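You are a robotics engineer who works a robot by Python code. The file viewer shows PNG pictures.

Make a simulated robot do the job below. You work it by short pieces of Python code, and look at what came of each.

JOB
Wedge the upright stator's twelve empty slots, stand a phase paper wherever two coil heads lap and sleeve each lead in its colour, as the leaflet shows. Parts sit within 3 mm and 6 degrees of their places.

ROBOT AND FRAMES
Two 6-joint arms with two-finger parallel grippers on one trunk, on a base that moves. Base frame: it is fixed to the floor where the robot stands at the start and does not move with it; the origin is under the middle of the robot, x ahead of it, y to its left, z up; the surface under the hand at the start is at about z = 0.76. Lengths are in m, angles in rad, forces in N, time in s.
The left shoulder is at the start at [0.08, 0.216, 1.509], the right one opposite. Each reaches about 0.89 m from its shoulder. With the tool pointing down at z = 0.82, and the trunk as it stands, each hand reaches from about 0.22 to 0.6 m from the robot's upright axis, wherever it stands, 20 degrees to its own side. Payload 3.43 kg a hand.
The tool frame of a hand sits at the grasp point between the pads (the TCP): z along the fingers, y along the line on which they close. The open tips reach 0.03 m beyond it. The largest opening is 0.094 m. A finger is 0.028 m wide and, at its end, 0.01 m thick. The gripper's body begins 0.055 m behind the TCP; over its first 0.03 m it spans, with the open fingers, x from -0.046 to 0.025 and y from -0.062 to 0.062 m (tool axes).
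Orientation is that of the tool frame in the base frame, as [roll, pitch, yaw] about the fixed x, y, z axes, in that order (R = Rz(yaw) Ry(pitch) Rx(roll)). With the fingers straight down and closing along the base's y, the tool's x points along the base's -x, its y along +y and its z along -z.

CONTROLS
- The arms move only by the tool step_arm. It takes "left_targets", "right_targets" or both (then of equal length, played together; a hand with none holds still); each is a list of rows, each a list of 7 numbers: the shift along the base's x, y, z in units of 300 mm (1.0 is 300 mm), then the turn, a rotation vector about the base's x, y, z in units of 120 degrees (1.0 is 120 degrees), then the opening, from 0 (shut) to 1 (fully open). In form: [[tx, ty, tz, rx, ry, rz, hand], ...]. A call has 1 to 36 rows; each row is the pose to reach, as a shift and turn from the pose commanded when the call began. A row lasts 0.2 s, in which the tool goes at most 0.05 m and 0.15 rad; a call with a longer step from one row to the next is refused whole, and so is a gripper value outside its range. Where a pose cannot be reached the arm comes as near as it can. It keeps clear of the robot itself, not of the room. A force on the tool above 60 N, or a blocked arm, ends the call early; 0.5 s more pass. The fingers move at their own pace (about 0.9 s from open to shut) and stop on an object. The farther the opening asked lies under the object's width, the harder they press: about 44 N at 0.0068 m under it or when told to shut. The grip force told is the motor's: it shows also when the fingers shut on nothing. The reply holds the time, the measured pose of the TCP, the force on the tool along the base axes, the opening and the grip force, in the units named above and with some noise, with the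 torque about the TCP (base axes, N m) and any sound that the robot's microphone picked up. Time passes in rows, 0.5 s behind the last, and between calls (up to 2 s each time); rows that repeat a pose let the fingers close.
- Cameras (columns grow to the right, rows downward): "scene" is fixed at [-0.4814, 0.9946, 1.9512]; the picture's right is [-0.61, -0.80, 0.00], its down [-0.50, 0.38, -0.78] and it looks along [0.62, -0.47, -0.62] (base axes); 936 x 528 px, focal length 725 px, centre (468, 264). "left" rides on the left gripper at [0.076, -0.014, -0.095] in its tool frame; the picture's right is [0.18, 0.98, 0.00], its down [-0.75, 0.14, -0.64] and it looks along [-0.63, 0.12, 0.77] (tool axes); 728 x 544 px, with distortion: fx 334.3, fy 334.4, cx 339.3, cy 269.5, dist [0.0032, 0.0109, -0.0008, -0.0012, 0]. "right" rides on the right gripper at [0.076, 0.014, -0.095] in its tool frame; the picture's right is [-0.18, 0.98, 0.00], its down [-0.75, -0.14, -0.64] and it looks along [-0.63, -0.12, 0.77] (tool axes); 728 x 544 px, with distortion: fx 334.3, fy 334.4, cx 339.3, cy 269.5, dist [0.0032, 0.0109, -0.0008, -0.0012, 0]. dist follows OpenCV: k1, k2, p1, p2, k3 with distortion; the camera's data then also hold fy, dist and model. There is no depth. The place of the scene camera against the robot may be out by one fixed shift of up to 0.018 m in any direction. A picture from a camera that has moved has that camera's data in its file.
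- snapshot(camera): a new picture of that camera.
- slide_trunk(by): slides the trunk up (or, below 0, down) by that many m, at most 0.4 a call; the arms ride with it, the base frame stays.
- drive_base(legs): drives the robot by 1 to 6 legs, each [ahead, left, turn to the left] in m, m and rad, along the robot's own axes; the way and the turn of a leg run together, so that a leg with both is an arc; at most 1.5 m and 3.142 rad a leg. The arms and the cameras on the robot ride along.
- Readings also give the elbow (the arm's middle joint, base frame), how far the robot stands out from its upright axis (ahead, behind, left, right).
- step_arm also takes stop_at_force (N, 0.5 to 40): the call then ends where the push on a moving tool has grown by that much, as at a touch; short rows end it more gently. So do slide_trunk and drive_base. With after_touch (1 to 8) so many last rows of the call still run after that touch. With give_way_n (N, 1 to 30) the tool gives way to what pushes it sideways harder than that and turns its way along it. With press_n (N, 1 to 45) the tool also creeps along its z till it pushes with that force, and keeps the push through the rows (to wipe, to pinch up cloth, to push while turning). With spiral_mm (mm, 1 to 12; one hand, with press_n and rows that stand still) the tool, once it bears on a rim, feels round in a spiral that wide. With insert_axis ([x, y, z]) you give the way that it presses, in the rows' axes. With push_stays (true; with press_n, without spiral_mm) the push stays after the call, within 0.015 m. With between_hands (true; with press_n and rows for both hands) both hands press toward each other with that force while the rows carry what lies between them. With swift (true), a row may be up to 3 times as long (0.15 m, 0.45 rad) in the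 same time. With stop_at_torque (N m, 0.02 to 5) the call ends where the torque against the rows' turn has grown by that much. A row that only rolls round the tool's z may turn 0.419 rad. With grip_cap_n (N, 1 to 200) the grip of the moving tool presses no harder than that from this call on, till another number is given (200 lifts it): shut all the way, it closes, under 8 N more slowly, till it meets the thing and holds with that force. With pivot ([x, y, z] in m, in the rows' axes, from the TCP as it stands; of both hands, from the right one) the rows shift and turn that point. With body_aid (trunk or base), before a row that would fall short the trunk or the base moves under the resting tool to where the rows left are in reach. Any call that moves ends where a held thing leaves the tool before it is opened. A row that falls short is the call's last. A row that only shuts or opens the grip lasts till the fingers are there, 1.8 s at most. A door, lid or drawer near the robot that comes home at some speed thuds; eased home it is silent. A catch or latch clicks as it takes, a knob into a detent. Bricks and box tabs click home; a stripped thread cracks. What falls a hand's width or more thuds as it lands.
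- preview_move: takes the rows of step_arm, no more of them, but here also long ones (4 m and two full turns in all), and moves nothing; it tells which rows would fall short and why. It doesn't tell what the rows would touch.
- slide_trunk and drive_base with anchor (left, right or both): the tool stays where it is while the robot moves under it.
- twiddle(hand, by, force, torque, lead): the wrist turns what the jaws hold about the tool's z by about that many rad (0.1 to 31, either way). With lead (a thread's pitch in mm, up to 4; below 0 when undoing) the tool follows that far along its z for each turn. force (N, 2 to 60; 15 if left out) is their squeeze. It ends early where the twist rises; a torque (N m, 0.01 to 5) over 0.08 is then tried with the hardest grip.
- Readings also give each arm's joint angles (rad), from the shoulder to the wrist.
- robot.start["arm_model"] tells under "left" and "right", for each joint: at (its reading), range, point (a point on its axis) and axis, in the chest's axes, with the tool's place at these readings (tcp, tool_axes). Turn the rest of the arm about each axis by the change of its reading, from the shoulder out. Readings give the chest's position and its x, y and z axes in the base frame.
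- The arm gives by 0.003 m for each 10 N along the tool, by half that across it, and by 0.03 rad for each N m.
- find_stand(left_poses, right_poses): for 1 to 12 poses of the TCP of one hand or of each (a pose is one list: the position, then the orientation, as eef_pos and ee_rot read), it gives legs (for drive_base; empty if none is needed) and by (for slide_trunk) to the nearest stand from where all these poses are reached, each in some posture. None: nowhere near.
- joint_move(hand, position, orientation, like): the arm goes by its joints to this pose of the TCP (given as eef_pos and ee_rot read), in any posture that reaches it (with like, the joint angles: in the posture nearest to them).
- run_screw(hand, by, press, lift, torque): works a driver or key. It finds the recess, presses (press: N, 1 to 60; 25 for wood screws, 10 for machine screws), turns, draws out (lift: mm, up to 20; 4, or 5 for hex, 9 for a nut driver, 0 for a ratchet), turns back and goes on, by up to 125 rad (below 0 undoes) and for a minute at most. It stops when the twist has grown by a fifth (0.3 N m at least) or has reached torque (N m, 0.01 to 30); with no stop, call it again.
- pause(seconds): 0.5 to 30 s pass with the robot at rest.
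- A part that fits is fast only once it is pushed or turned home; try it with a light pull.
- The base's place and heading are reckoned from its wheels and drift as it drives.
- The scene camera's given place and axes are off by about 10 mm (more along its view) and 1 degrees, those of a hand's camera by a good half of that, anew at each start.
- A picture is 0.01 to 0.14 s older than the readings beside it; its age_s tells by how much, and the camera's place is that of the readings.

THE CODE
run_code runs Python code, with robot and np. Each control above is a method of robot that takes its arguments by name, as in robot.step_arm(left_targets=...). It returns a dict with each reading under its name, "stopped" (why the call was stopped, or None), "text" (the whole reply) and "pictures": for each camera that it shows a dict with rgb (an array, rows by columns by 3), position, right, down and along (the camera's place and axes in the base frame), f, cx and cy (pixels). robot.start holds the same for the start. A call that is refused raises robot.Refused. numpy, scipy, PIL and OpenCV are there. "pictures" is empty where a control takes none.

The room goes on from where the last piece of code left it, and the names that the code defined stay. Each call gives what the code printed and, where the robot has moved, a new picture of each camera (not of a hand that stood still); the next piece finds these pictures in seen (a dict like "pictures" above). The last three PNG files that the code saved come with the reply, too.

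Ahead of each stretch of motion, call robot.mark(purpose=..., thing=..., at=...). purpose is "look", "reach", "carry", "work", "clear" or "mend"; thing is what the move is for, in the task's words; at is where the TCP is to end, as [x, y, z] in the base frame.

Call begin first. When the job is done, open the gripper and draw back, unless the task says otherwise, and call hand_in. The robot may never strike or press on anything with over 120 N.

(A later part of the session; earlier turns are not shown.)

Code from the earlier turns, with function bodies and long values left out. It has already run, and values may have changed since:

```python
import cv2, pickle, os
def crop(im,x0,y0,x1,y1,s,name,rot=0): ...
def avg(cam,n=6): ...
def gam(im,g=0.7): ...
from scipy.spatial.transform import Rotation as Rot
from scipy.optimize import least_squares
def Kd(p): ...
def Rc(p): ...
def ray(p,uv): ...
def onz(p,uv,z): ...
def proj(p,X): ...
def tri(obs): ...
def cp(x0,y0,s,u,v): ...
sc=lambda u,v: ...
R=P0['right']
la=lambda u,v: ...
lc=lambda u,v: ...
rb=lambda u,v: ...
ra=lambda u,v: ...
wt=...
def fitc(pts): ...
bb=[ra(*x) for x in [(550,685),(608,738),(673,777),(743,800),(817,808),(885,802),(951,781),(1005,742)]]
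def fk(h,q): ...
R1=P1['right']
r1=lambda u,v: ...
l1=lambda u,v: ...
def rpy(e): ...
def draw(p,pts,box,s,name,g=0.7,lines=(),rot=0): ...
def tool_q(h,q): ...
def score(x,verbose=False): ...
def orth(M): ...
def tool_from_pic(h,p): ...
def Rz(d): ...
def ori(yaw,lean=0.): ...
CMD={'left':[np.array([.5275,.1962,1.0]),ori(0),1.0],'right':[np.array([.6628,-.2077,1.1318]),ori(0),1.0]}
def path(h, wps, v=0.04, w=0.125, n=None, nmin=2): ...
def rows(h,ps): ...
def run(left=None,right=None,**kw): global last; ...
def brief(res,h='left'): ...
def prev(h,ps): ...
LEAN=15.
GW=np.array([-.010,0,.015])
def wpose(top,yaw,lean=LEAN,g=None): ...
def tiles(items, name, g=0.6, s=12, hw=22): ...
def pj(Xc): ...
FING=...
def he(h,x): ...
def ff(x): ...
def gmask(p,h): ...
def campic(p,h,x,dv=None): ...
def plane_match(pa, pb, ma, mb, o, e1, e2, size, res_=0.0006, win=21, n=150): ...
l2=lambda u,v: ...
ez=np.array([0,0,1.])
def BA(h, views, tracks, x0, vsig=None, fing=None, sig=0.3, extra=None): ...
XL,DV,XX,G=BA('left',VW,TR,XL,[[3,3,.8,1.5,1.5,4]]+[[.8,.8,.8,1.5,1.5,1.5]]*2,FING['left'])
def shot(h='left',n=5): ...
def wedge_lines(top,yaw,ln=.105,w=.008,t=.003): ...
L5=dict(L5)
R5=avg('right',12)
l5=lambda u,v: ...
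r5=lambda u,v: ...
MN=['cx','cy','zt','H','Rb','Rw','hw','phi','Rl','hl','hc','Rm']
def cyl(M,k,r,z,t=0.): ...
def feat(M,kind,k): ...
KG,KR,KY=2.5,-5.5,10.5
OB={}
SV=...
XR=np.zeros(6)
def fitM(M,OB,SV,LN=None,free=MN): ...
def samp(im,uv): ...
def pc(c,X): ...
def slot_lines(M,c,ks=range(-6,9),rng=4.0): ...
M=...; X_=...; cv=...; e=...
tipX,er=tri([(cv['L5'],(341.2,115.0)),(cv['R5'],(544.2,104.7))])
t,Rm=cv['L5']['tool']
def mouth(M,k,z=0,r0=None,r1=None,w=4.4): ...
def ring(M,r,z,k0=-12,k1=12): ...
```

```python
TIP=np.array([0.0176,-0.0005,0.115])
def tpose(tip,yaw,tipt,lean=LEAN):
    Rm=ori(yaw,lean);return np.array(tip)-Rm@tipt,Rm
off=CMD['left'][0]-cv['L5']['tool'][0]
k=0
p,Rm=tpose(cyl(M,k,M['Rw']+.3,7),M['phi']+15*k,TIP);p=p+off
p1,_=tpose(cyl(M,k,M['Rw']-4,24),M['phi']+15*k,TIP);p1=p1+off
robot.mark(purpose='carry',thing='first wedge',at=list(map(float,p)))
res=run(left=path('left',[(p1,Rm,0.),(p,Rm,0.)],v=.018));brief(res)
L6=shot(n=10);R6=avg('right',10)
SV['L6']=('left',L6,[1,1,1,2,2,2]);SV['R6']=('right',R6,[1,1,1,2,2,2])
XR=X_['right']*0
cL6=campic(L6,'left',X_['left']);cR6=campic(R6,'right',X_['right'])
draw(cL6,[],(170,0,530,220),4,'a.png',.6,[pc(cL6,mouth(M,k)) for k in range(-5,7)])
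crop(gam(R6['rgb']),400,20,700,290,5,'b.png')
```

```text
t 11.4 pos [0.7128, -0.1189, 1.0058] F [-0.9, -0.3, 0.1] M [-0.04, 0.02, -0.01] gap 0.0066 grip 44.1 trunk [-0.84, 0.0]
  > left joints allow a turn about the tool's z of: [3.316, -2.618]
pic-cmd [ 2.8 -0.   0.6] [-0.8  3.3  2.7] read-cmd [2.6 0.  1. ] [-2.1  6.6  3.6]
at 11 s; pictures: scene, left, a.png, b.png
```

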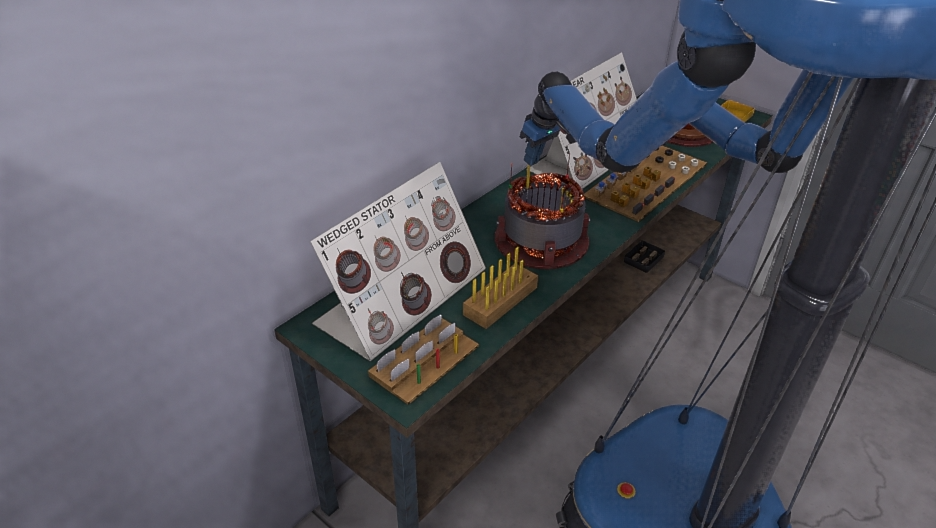

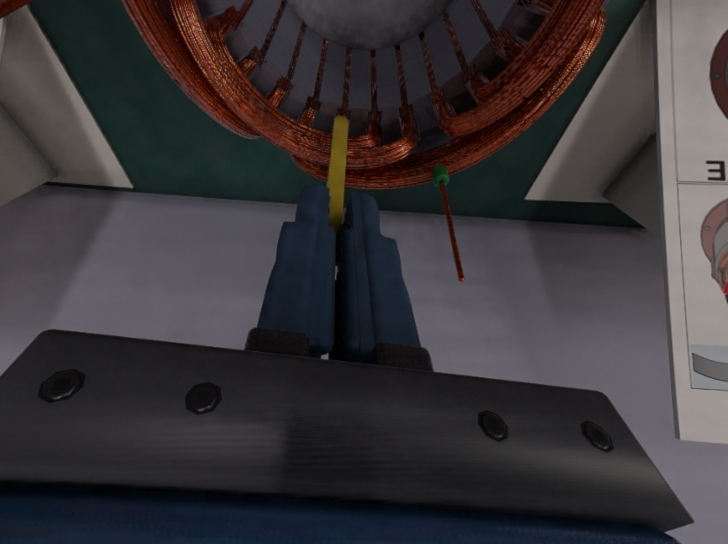

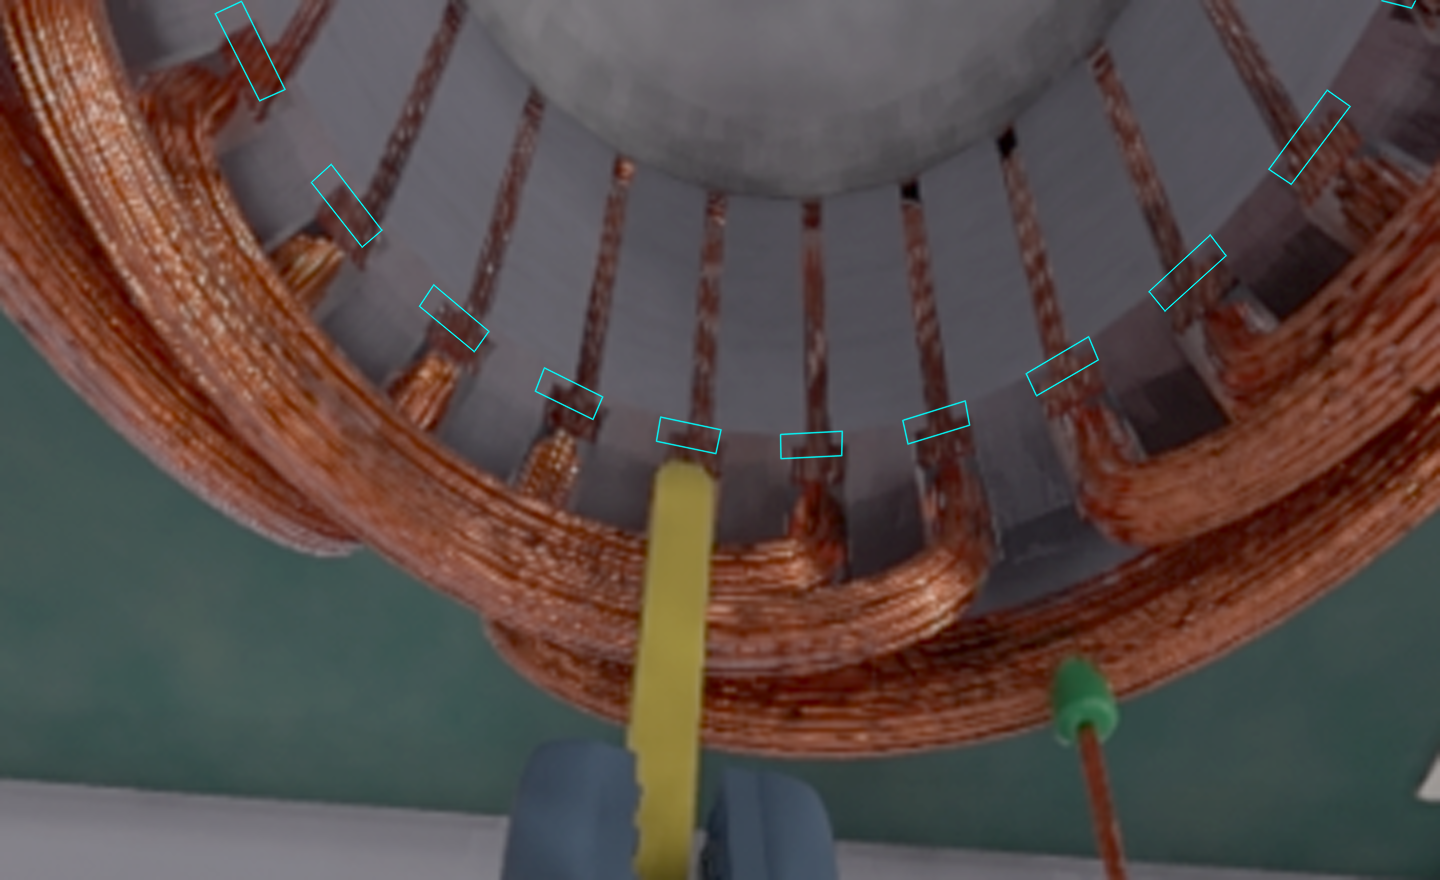

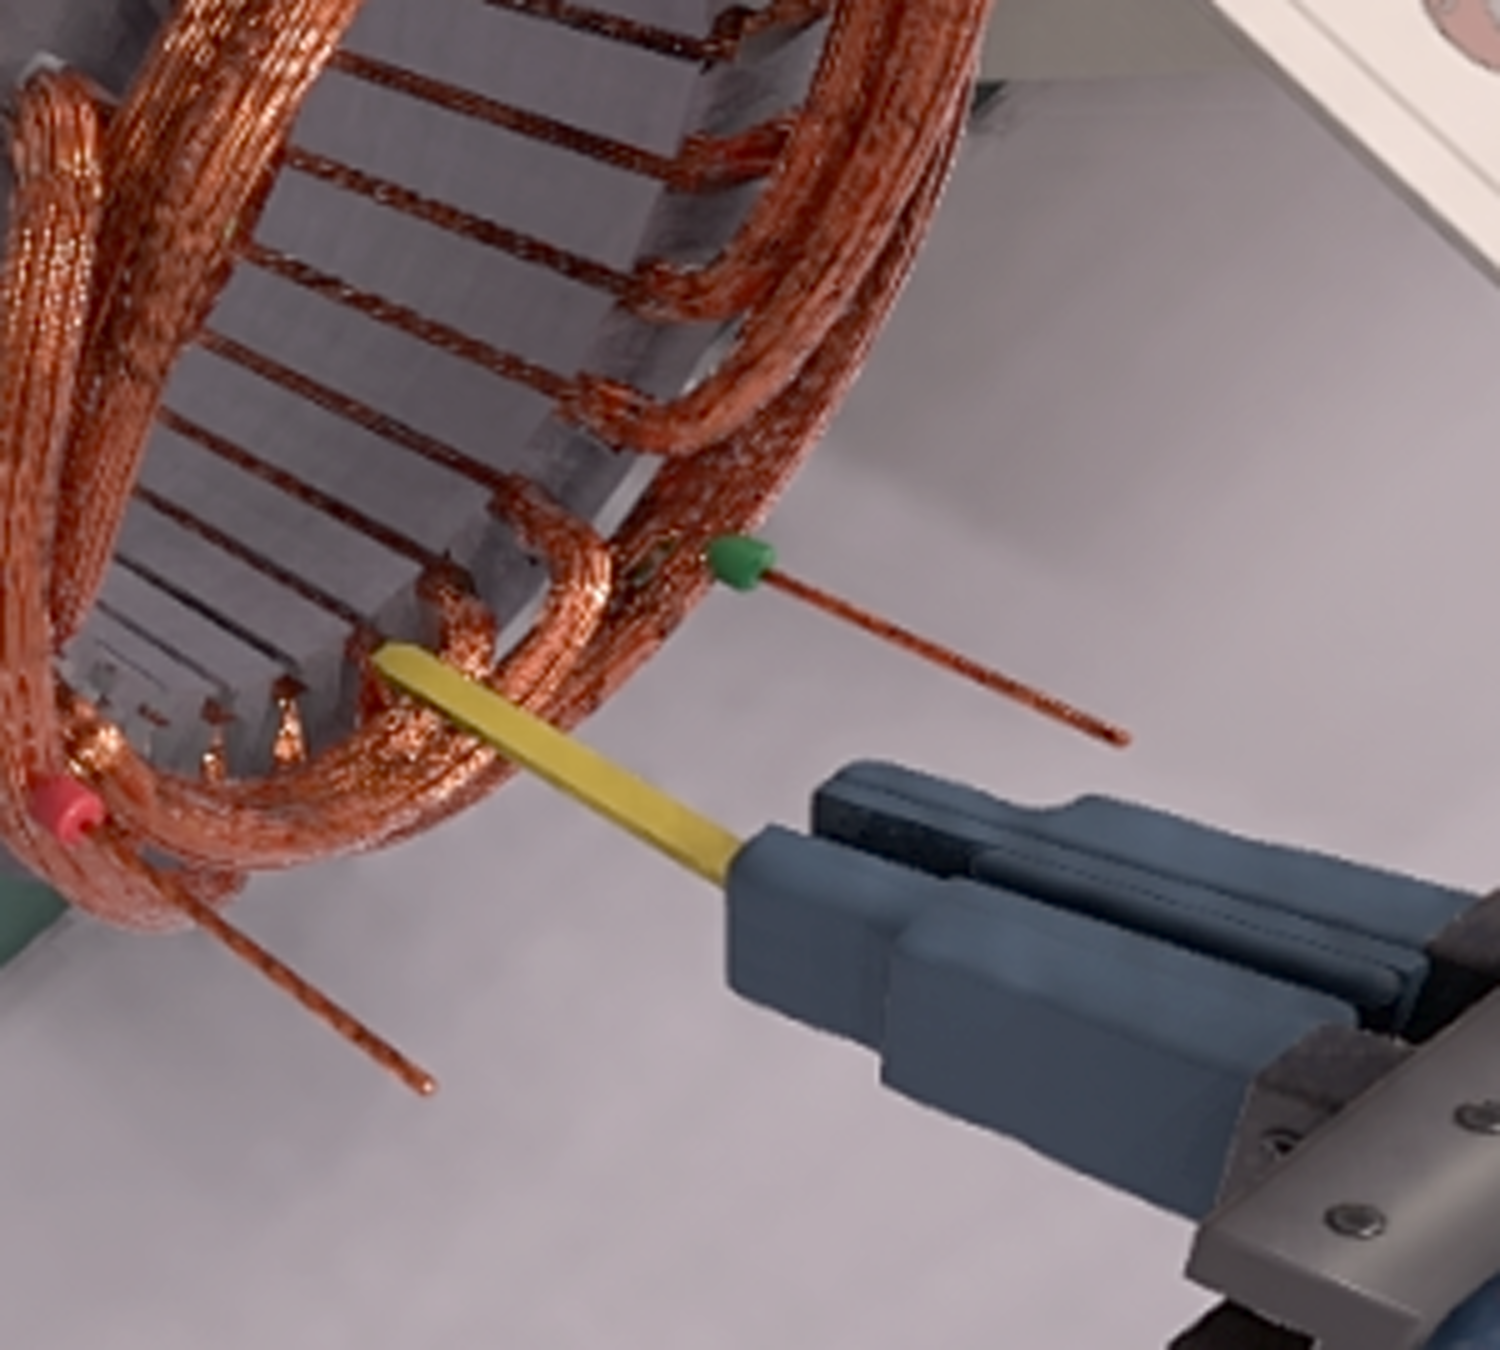

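```python
from scipy.ndimage import gaussian_filter1d as gf1
def yel(c):
    im=c['rgb'].astype(np.float32);r_,g_,b_=im[...,0],im[...,1],im[...,2]
    return np.clip(((g_-b_)-1.0*np.maximum(0,r_-g_*1.25))/(g_+10),0,1).astype(np.float32)
def bore_edges(M,c,rng=4.):
    im=c['rgb'].astype(np.float32);out=[];ss=np.arange(-rng-2,rng+2.01,.2)
    for k in np.arange(-6.5,9):
        n3=cyl(M,k,1000,0)-cyl(M,k,0,0);v=c['position']-cyl(M,k,M['Rb'],-30)
        if -(v[:2]@n3[:2])/np.linalg.norm(v[:2])<.6: continue
        for z0 in(0,-M['H']):
            kk=k+np.linspace(-.22,.22,11);P=pc(c,cyl(M,kk,M['Rb'],z0));p0=P[5]
            if P.min()<rng+3 or P[:,0].max()>720: continue
            d=P[-1]-P[0];n=np.array([-d[1],d[0]])/np.linalg.norm(d)
            if n@(pc(c,cyl(M,k,M['Rb'],z0+1))-p0)<0: n=-n
            pr=samp(im,P[:,None]+ss[None,:,None]*n)
            if (pr[...,0]/(pr[...,2]+1)).max()>1.3: continue
            pr=pr.mean(0);lg=np.log(pr+1)
            gr=gf1(lg,3,axis=0,order=1)
            gmag=np.linalg.norm(gr,axis=1)[10:-10];i=gmag.argmax()
            if i in(0,len(gmag)-1) or gmag[i]<.004: continue
            s_=ss[10+i]+.2*.5*(gmag[i-1]-gmag[i+1])/(gmag[i-1]-2*gmag[i]+gmag[i+1])
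            out.append((k,0.,z0,0.,p0+s_*n,n,.35))
    return out
def meas(M,c,rng=4.):
    a=slot_lines(M,c,rng=rng);b=bore_edges(M,c,rng)
    if not b: return a
    b=tuple(np.array(x) for x in zip(*b));return tuple(np.concatenate([x,y]) for x,y in zip(a,b))
def lnres(m,c,ln):
    k,dr,zz,t,uv,n,sg=ln
    zz=np.where((dr==0)&(zz<-1),-m['H'],zz)
    return ((pc(c,cyl(m,k,m['Rb']+dr,zz,t))-uv)*n).sum(1)/sg
def blob(c,X,col,rad=11):
    u=pc(c,X);im=c['rgb'].astype(float);yy,xx=np.mgrid[:544,:728];near=(xx-u[0])**2+(yy-u[1])**2<rad**2
    return u
import inspect
src_fit='''
def fitM(M,OB,SV,LN=None,free=MN,quiet=False):
    names=list(SV);nv=len(names)
    def un(z):
        m=dict(M);m.update({k:z[i] for i,k in enumerate(free)});n=len(free)
        X={'left':z[n:n+6],'right':z[n+6:n+12]};dv=z[n+12:].reshape(nv,6)
        return m,X,dv,{nm:campic(SV[nm][1],SV[nm][0],X[SV[nm][0]],dv[i]) for i,nm in enumerate(names)}
    def f(z,sep=False):
        m,X,dv,cv=un(z);out={}
        for nm in names:
            c=cv[nm]
            if nm in OB:
                P=np.array([feat(m,a,k) for a,k,u in OB[nm]]);sg=np.array([dict(bot=2.,mouth=2.,w=.4,tip=.5,col=.7,top=1.)[a] for a,k,u in OB[nm]])
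                out[nm]=((pc(c,P)-np.array([u for a,k,u in OB[nm]]))/sg[:,None]).ravel()
            if LN and nm in LN: out[nm+'ln']=lnres(m,c,LN[nm])
        out['pl']=(X['left']-XL)/[.8,.5,1,3,6,2.3];out['pr']=X['right']/[5,5,7,9,9,9];out['dv']=(dv/np.array([SV[nm][2] for nm in names])).ravel()
        return out if sep else np.concatenate(list(out.values()))
    z0=np.r_[[M[k] for k in free],X_['left'],X_['right'],np.zeros(6*nv)]
    s=least_squares(f,z0,loss='soft_l1',f_scale=1.5,x_scale='jac',max_nfev=30);m,X,dv,cv=un(s.x)
    sd=np.sqrt(np.diag(np.linalg.inv(s.jac.T@s.jac)))
    if not quiet:
        print({k:(round(float(m[k]),2),round(float(sd[i]),2)) for i,k in enumerate(free)});print(X['left'].round(1),X['right'].round(1));print(dv.round(1))
        print({k:round(float(np.sqrt(np.mean(v**2))),2) for k,v in f(s.x,True).items()})
    return m,X,cv,f(s.x,True)
'''
exec(src_fit)
l6=lambda u,v:cp(170,0,4,u,v);r6=lambda u,v:cp(400,20,5,u,v)
OB['L6']=[('col',KG,l6(1087,722)),('tip',KG,(461.3,278.5))]
OB['R6']=[('tip',KG,r6(1124,740)),('tip',KR,r6(429,1088)),('col',KG,r6(762,570)),('col',KR,r6(86,812))]
cv['L6']=cL6;cv['R6']=cR6
for it in range(3):
    LN={nm:meas(M,cv[nm],4. if it==0 else 2.5) for nm in SV}
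    M,X_,cv,e=fitM(M,OB,SV,LN,quiet=it<2)
for nm in('L6','R6','L5'):
    k,dr,zz,t,uv,n,sg=LN[nm];i=dr==0;print(nm,[(float(a),'t' if b==0 else 'b',round(float(x),1)) for a,b,x in zip(k[i],zz[i],(e[nm+'ln']*sg)[i])])
c=cv['L6'];d=cv['R6'];c5=cv['L5']
mk=lambda c:[pc(c,mouth(M,k)) for k in range(-5,7)]
tiles([(c,(342,112),mk(c)),(c,(376,112),mk(c)),(d,(475,148),mk(d)),(c,(461,278)),(c,(280,85),mk(c)),(d,(492,130),mk(d))],'a.png',.6,14,18)
```

```text
{'cx': (655.55, 1.17), 'cy': (-123.04, 0.91), 'zt': (885.73, 1.78), 'H': (80.62, 0.76), 'Rb': (64.3, 0.55), 'Rw': (68.07, 0.59), 'hw': (11.53, 0.46), 'phi': (4.83, 0.15), 'Rl': (94.02, 0.8), 'hl': (103.29, 0.94), 'hc': (37.38, 0.53), 'Rm': (69.27, 0.75)}
[-5.8  3.2  6.2  2.1 13.  -1.9] [ 5.7 -2.8 -6.5  2.3 -5.6 -1.9]
[[ 0.6 -3.8  0.7  0.5  0.2 -2.6]
 [-0.4  0.7 -0.7  0.4  0.5  0.6]
 [ 0.  -0.2 -0.  -0.9 -0.1 -0.5]
 [ 0.4  0.7  0.1 -0.  -2.6  1.2]
 [-0.2 -0.6  0.  -0.2  4.6 -0.3]
 [ 0.  -0.2 -0.1 -0.6 -0.6 -0.2]]
{'R': 0.58, 'Rln': 0.54, 'R1': 0.43, 'R1ln': 0.69, 'R5': 0.57, 'R5ln': 0.29, 'L5': 0.97, 'L5ln': 1.37, 'L6': 1.0, 'L6ln': 0.63, 'R6': 1.12, 'R6ln': 0.26, 'pl': 0.39, 'pr': 0.7, 'dv': 0.6}
L6 [(-3.5, 't', -0.1), (-2.5, 't', 0.0), (-2.5, 'b', 0.0), (-1.5, 't', 0.1), (-1.5, 'b', 0.4), (-0.5, 't', -0.1), (-0.5, 'b', -0.6), (0.5, 'b', -0.3), (1.5, 't', 0.1), (1.5, 'b', -0.4), (2.5, 't', 0.0), (2.5, 'b', -0.2), (3.5, 't', -0.0), (3.5, 'b', -0.4)]
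R6 [(2.5, 't', 0.5)]
L5 [(-3.5, 'b', -0.8), (-2.5, 'b', 0.9), (-1.5, 't', -0.1), (-1.5, 'b', 1.3), (-0.5, 't', 0.0), (-0.5, 'b', 1.6), (0.5, 't', -0.3), (0.5, 'b', 1.2), (1.5, 'b', -0.8), (2.5, 'b', 0.0), (3.5, 'b', 0.1), (4.5, 'b', -1.7), (5.5, 'b', 1.8)]
at 11 s; pictures: a.png
```

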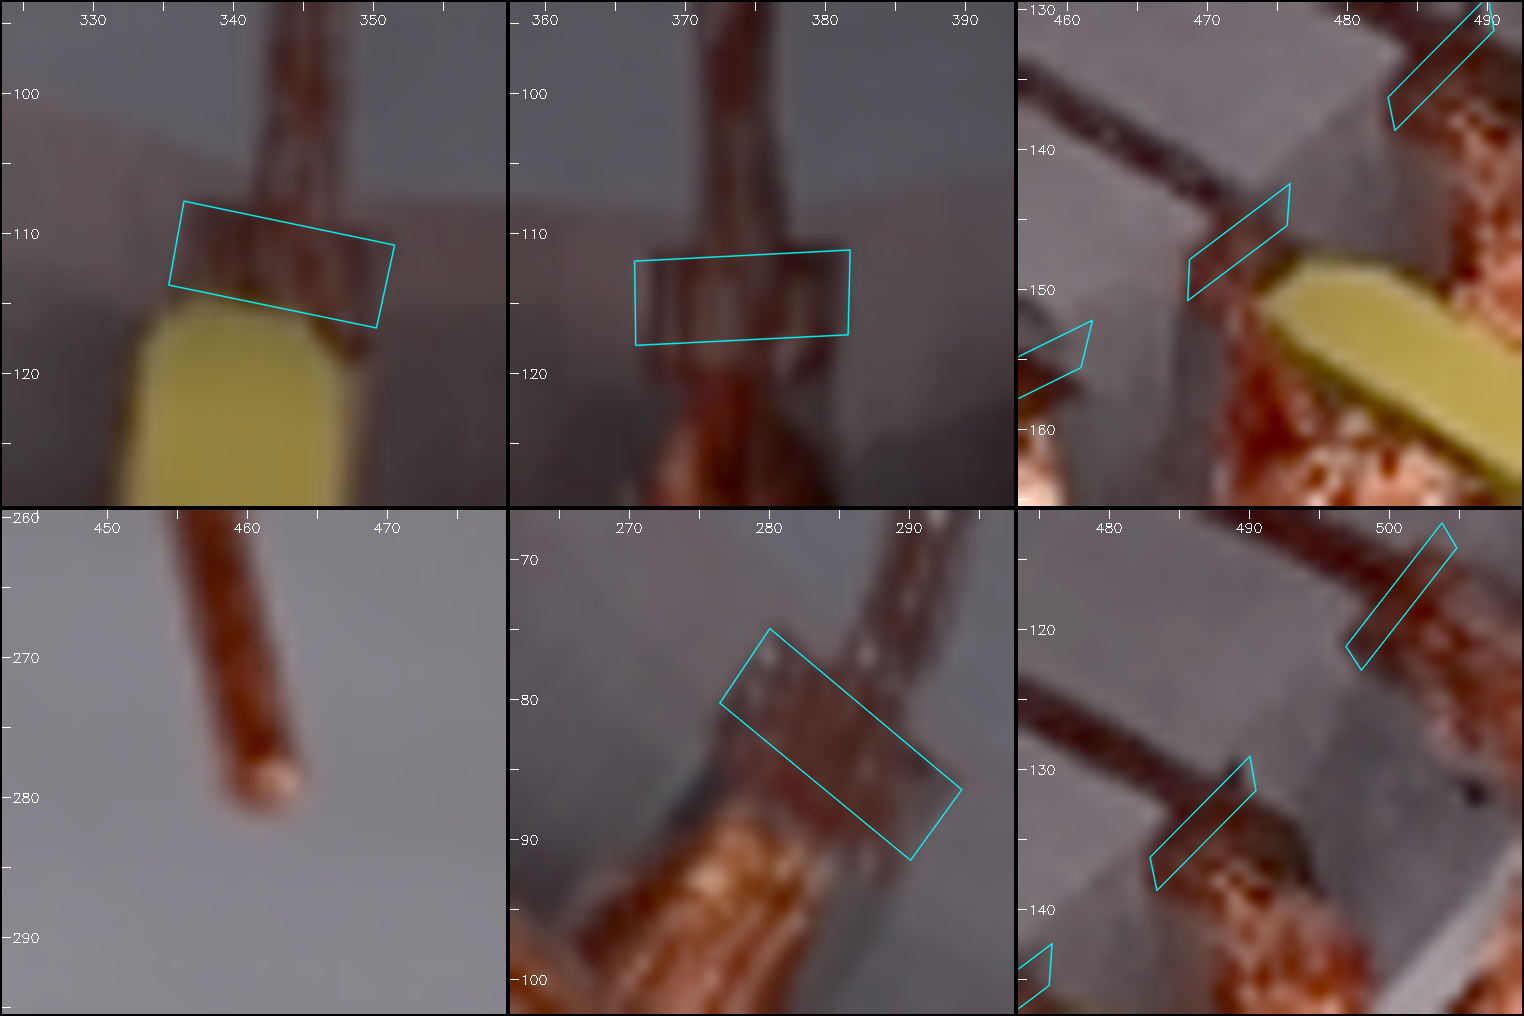

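```python
def axis_pts(c,a,b,hw,ss):
    # centre-line points of a yellow bar from 3D a (tip) toward b, at distances ss (m)
    Y=yel(c);d=(b-a)/np.linalg.norm(b-a);out=[];tt=np.arange(-hw,hw+.01,.2)
    for s_ in ss:
        P=pc(c,a+d*(s_+np.linspace(-.002,.002,5))[:,None]);e_=P[-1]-P[0];n=np.array([-e_[1],e_[0]])/np.linalg.norm(e_)
        if P.min()<hw or P[:,0].max()>727-hw: continue
        pr=samp(Y,P[:,None]+tt[None,:,None]*n).mean(0);i0=len(tt)//2
        i=i0-25+pr[i0-25:i0+26].argmax();mx=np.median(pr[pr>.7*pr[i]])
        if mx<.3: continue
        th=.6*mx;l=i;r_=i
        while l>0 and pr[l]>th: l-=1
        while r_<len(tt)-1 and pr[r_]>th: r_+=1
        if l==0 or r_==len(tt)-1: continue
        tl=tt[l]+.2*(th-pr[l])/(pr[l+1]-pr[l]);tr=tt[r_]-.2*(th-pr[r_])/(pr[r_-1]-pr[r_])
        out.append((s_,P[2]+n*(tl+tr)/2,n,tr-tl))
    return out
def tip_pt(c,a,b):
    Y=yel(c);p0=pc(c,a);e_=pc(c,a+(b-a)/np.linalg.norm(b-a)*.005)-p0;e_/=np.linalg.norm(e_);n=np.array([-e_[1],e_[0]])
    ss=np.arange(-9,10,.1);pr=samp(Y,p0+ss[None,:,None]*e_+np.linspace(-1.5,1.5,5)[:,None,None]*n).mean(0)
    th=.6*np.median(pr[-25:]);i=len(ss)-1
    while i>0 and pr[i]>th: i-=1
    return p0+e_*(ss[i]+.1*(th-pr[i])/(pr[i+1]-pr[i])),e_
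def slotc(M,k,X):
    a=np.radians(M['phi']+15*k);d=np.asarray(X)*1000-[M['cx'],M['cy'],M['zt']]
    return np.array([d[0]*np.cos(a)+d[1]*np.sin(a),-d[0]*np.sin(a)+d[1]*np.cos(a),d[2]])
def fitW(M,k,cl,cr,tipt=None):
    t,Rm=cl['tool'];a=t+Rm@(TIP if tipt is None else tipt);b=t+Rm@GW
    for it in range(2):
        A=[(cl,axis_pts(cl,a,b,15,np.arange(.012,.06,.005))),(cr,axis_pts(cr,a,b,15,np.arange(.012,.076,.005)))]
        Tp=[(c,)+tip_pt(c,a,b) for c in(cl,cr)]
        def f(z):
            a_=a+z[:3]/1000;d=(b-a)/np.linalg.norm(b-a)+np.r_[z[3:5]/1000,0];out=[]
            for c,pts in A:
                for s_,uv,n,w in pts: out.append((pc(c,a_+d*s_)-uv)@n/.3)
            c,uv,e_=Tp[1];out.append((pc(c,a_)-uv)@e_/.5)
            return np.r_[out,z[:3]/5,z[3:]/30]
        s=least_squares(f,np.zeros(5),loss='soft_l1');d=(b-a)/np.linalg.norm(b-a)+np.r_[s.x[3:5]/1000,0];a=a+s.x[:3]/1000;b=a+d*.104
    print('n',[len(p) for c,p in A],'rms',np.sqrt(np.mean(s.fun**2)).round(2),'widths',[np.round([x[3] for x in p],1)[::3] for c,p in A])
    print('tip',slotc(M,k,a).round(2),'top',slotc(M,k,b).round(2),'tool tip',(Rm.T@(a-t)*1000).round(2),'tool top',(Rm.T@(b-t)*1000).round(2),'left tip px',Tp[0][1].round(2),'res',((Tp[0][1]-pc(cl,a))@Tp[0][2]).round(2))
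    return a,b
fitW(M,0,cv['L5'],cv['R5'])
a,b=fitW(M,0,cv['L6'],cv['R6'])
def wl(c,a,b,yaw,w=.008,t=.003):
    Rm=Rz(yaw);d=(b-a)/np.linalg.norm(b-a)
    return [pc(c,np.array([a+Rm@[i*t/2,j*w/2,0]+d*s_ for s_ in(.006,.07)])) for i in(-1,1) for j in(-1,1)]+[pc(c,a)[None]]
tiles([(c_,pc(c_,a+[0,0,.006]),wl(c_,a,b,M['phi'])) for c_ in(cv['L6'],cv['R6'])]+[(cv['R6'],pc(cv['R6'],a+[0,0,.05]),wl(cv['R6'],a,b,M['phi']))],'a.png',.6,14,18)
for nm in('L5','L6'): print(cv[nm]['tool'][0]-SV[nm][1]['cmd'][0],Rot.from_matrix(cv[nm]['tool'][1]@SV[nm][1]['cmd'][1].T).as_rotvec())
```

```text
n [10, 13] rms 0.28 widths [array([15.2, 16.4, 17. , 16.9]), array([11.4, 12.1, 12.4, 12.8, 13.4])]
tip [21.72 26.97 43.81] top [ 23.09  26.94 147.81] tool tip [ 17.72   0.47 114.19] tool top [-10.43   0.24  14.07] left tip px [341.59 115.06] res -2.68
n [10, 13] rms 0.35 widths [array([14.5, 15.1, 16.3, 16.9]), array([7.5, 8.3, 9.3, 9.4, 9.7])]
tip [67.56 -1.17  5.51] top [ 70.02  -1.15 109.48] tool tip [ 18.81   0.17 113.14] tool top [-9.68  0.15 13.11] left tip px [341.3  115.59] res -0.55
[0.0012 0.0005 0.0025] [-0.0013  0.0007  0.0026]
[ 0.0026 -0.0006  0.0006] [-0.001   0.0079  0.0024]
at 11 s; pictures: a.png
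```

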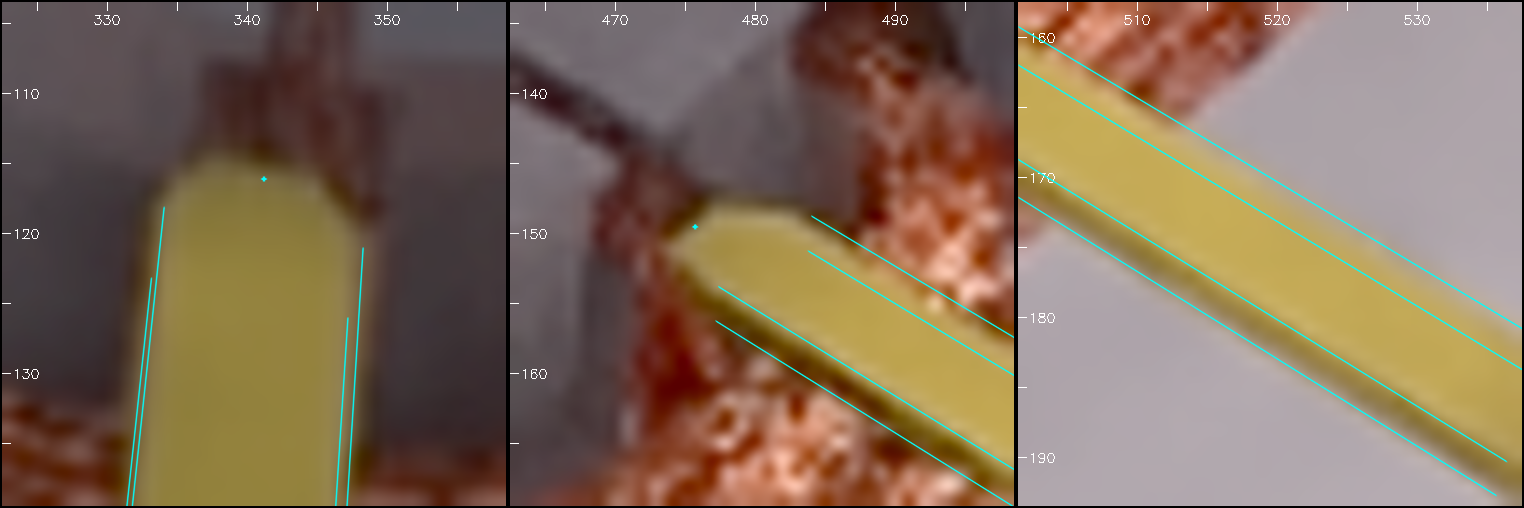

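```python
def align(M,k,cl,a,b,rt=68.2,zt_=4.,gain_tilt=.8,dyaw=0.):
    # commanded pose that puts the tip over the slot at height zt_, wedge upright
    t,Rm=cl['tool'];d=(b-a)/np.linalg.norm(b-a);rv=np.cross(d,ez)*gain_tilt+ez*np.radians(dyaw)
    dR=Rot.from_rotvec(rv).as_matrix();tn=cyl(M,k,rt,zt_)+dR@(t-a)
    return CMD['left'][0]+(tn-t),dR@CMD['left'][1]
a2=a+.0003*np.array([1,0,0])
p,Rm=align(M,0,cv['L6'],a2,b);print(p-CMD['left'][0])
robot.mark(purpose='work',thing='first wedge into its slot',at=list(map(float,p-[0,0,.061])))
res=run(left=[(p-[0,0,z],Rm,0.) for z in(0,.002,.005,.009,.013,.018)],stop_at_force=5);brief(res)
L7=shot();R7=avg('right')
crop(gam(L7['rgb']),260,40,440,220,6,'a.png');crop(gam(R7['rgb']),420,100,600,280,6,'b.png')
```

```text
[-0.0016  0.001  -0.0017]
t 13.1 pos [0.7109, -0.1181, 0.9858] F [0.8, 0.5, -0.7] M [-0.02, 0.02, 0.02] gap 0.0066 grip 43.9 trunk [-0.84, 0.0]
  > left joints allow a turn about the tool's z of: [3.316, -2.618]
pic-cmd [ 1.8 -2.1  0.8] [-0.9 -4.1  4.2] read-cmd [ 2.4 -0.2  0.7] [ 0.6 -3.6  3.2]
at 13 s; pictures: scene, left, a.png, b.png
```

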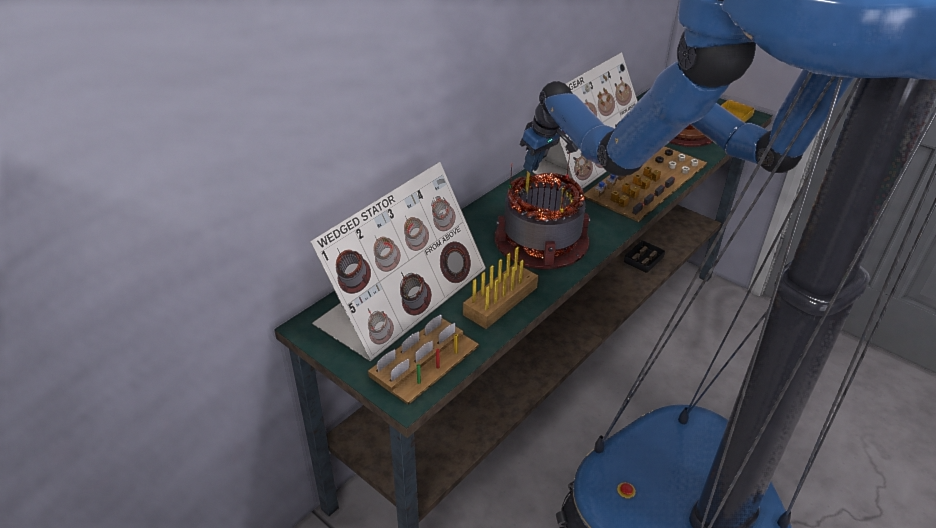

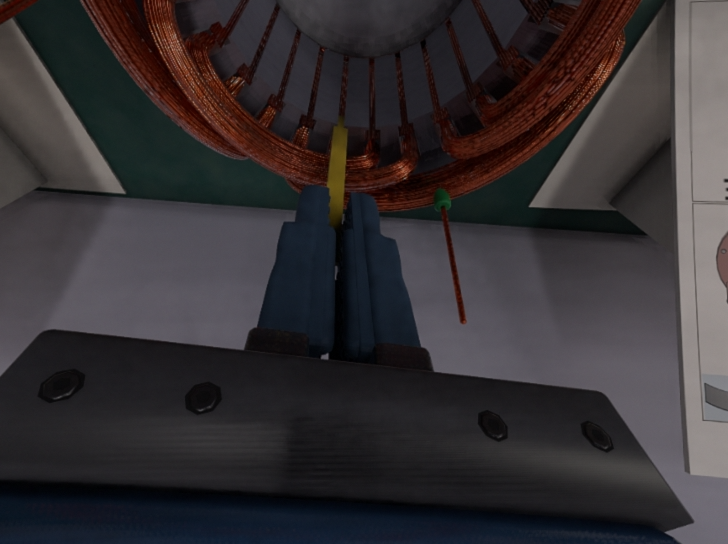

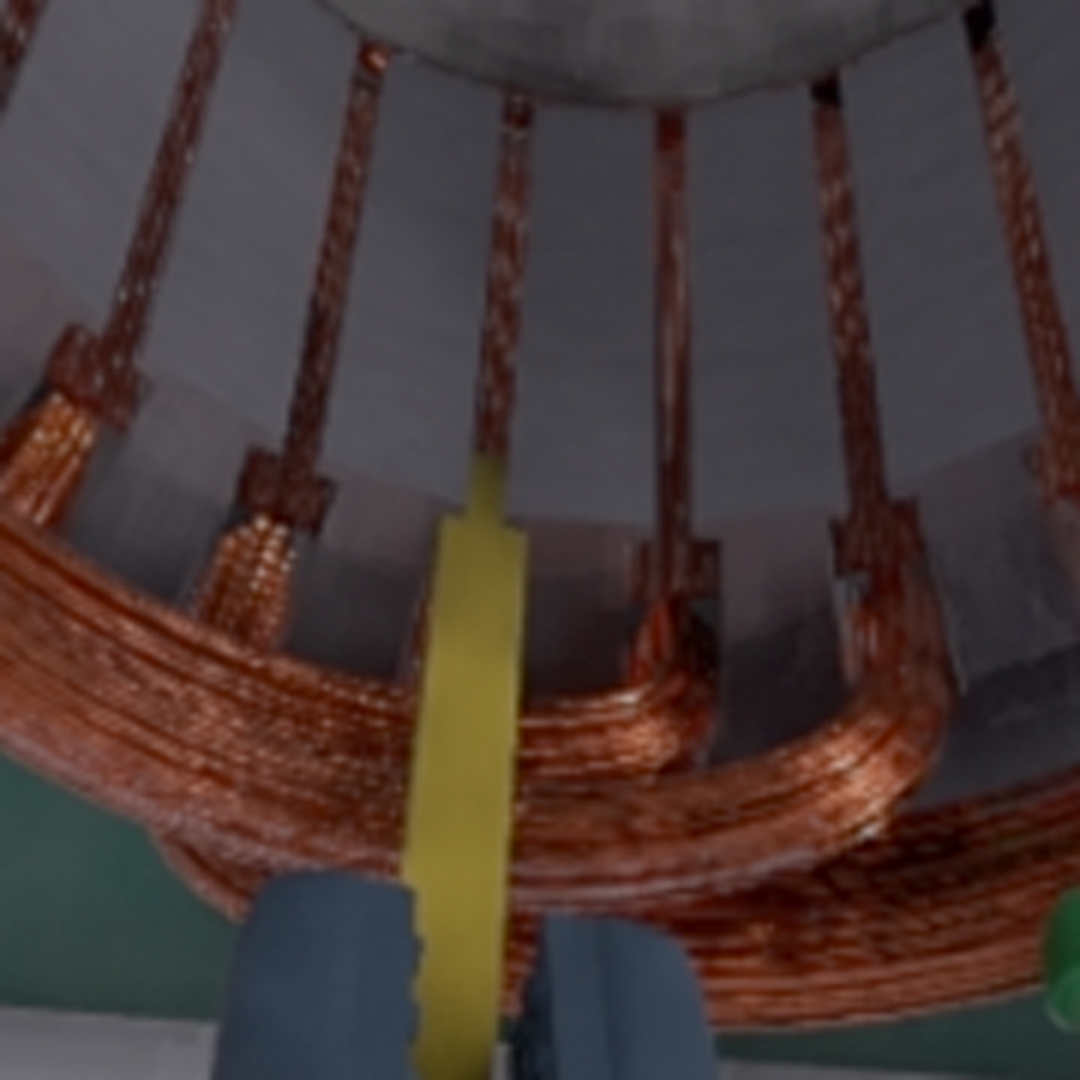

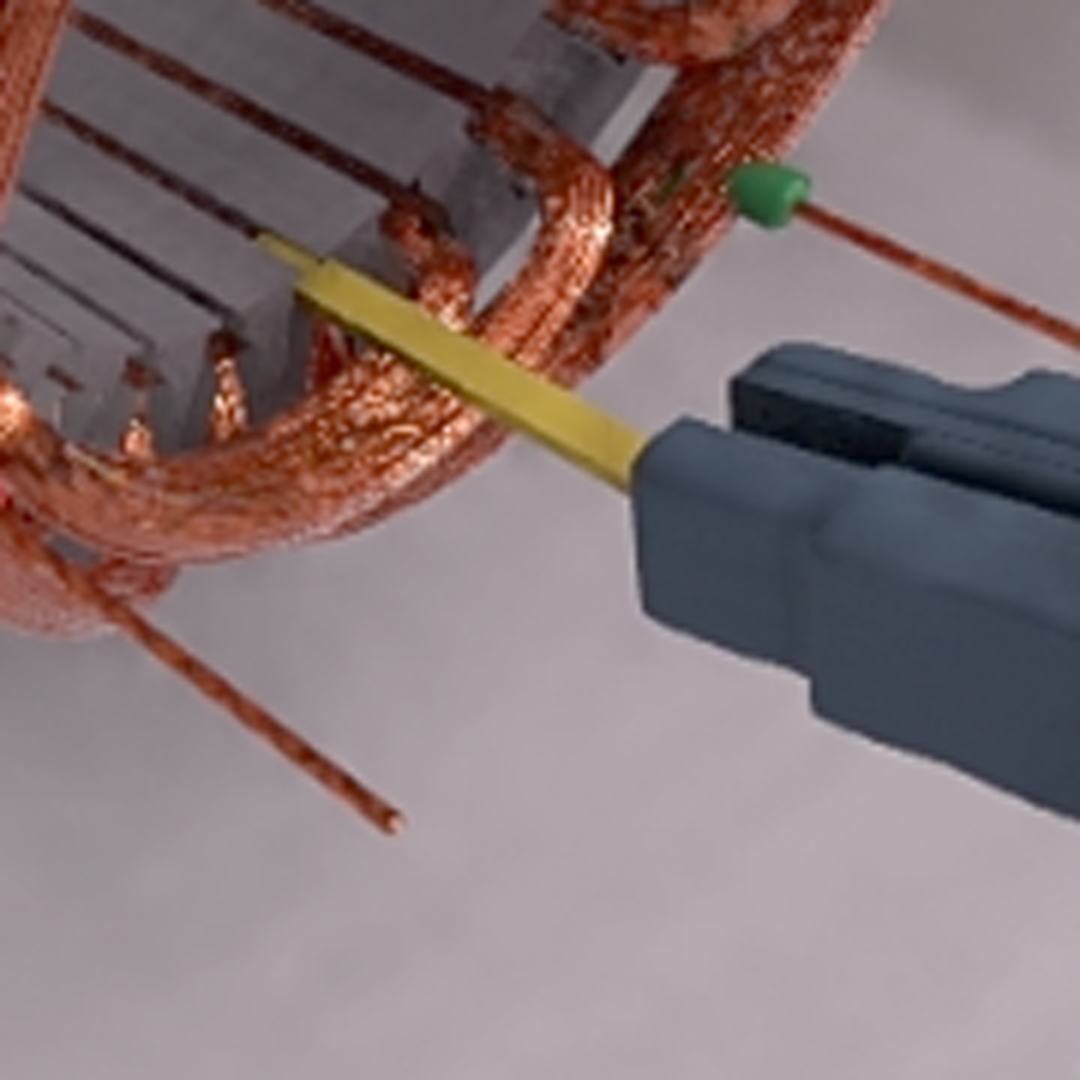

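```python
p0,R0,_=CMD['left']
res=run(left=[(p0-[0,0,z],R0,0.) for z in list(np.linspace(.005,.043,8))+[.043]],stop_at_force=18);brief(res)
L8=shot();R8=avg('right')
crop(gam(L8['rgb']),260,70,440,250,6,'a.png');crop(gam(R8['rgb']),400,90,620,290,6,'b.png')
```

```text
t 15.3 pos [0.7116, -0.118, 0.9453] F [-2.2, -0.3, 7.4] M [-0.01, 0.22, 0.0] gap 0.0066 grip 44.2 trunk [-0.84, 0.0]
  > left joints allow a turn about the tool's z of: [3.316, -2.443]
pic-cmd [1.6 0.  4.1] [1.4 1.2 4.8] read-cmd [ 3.1 -0.1  3.2] [-1.9  1.2  3.6]
at 15 s; pictures: scene, left, a.png, b.png
```

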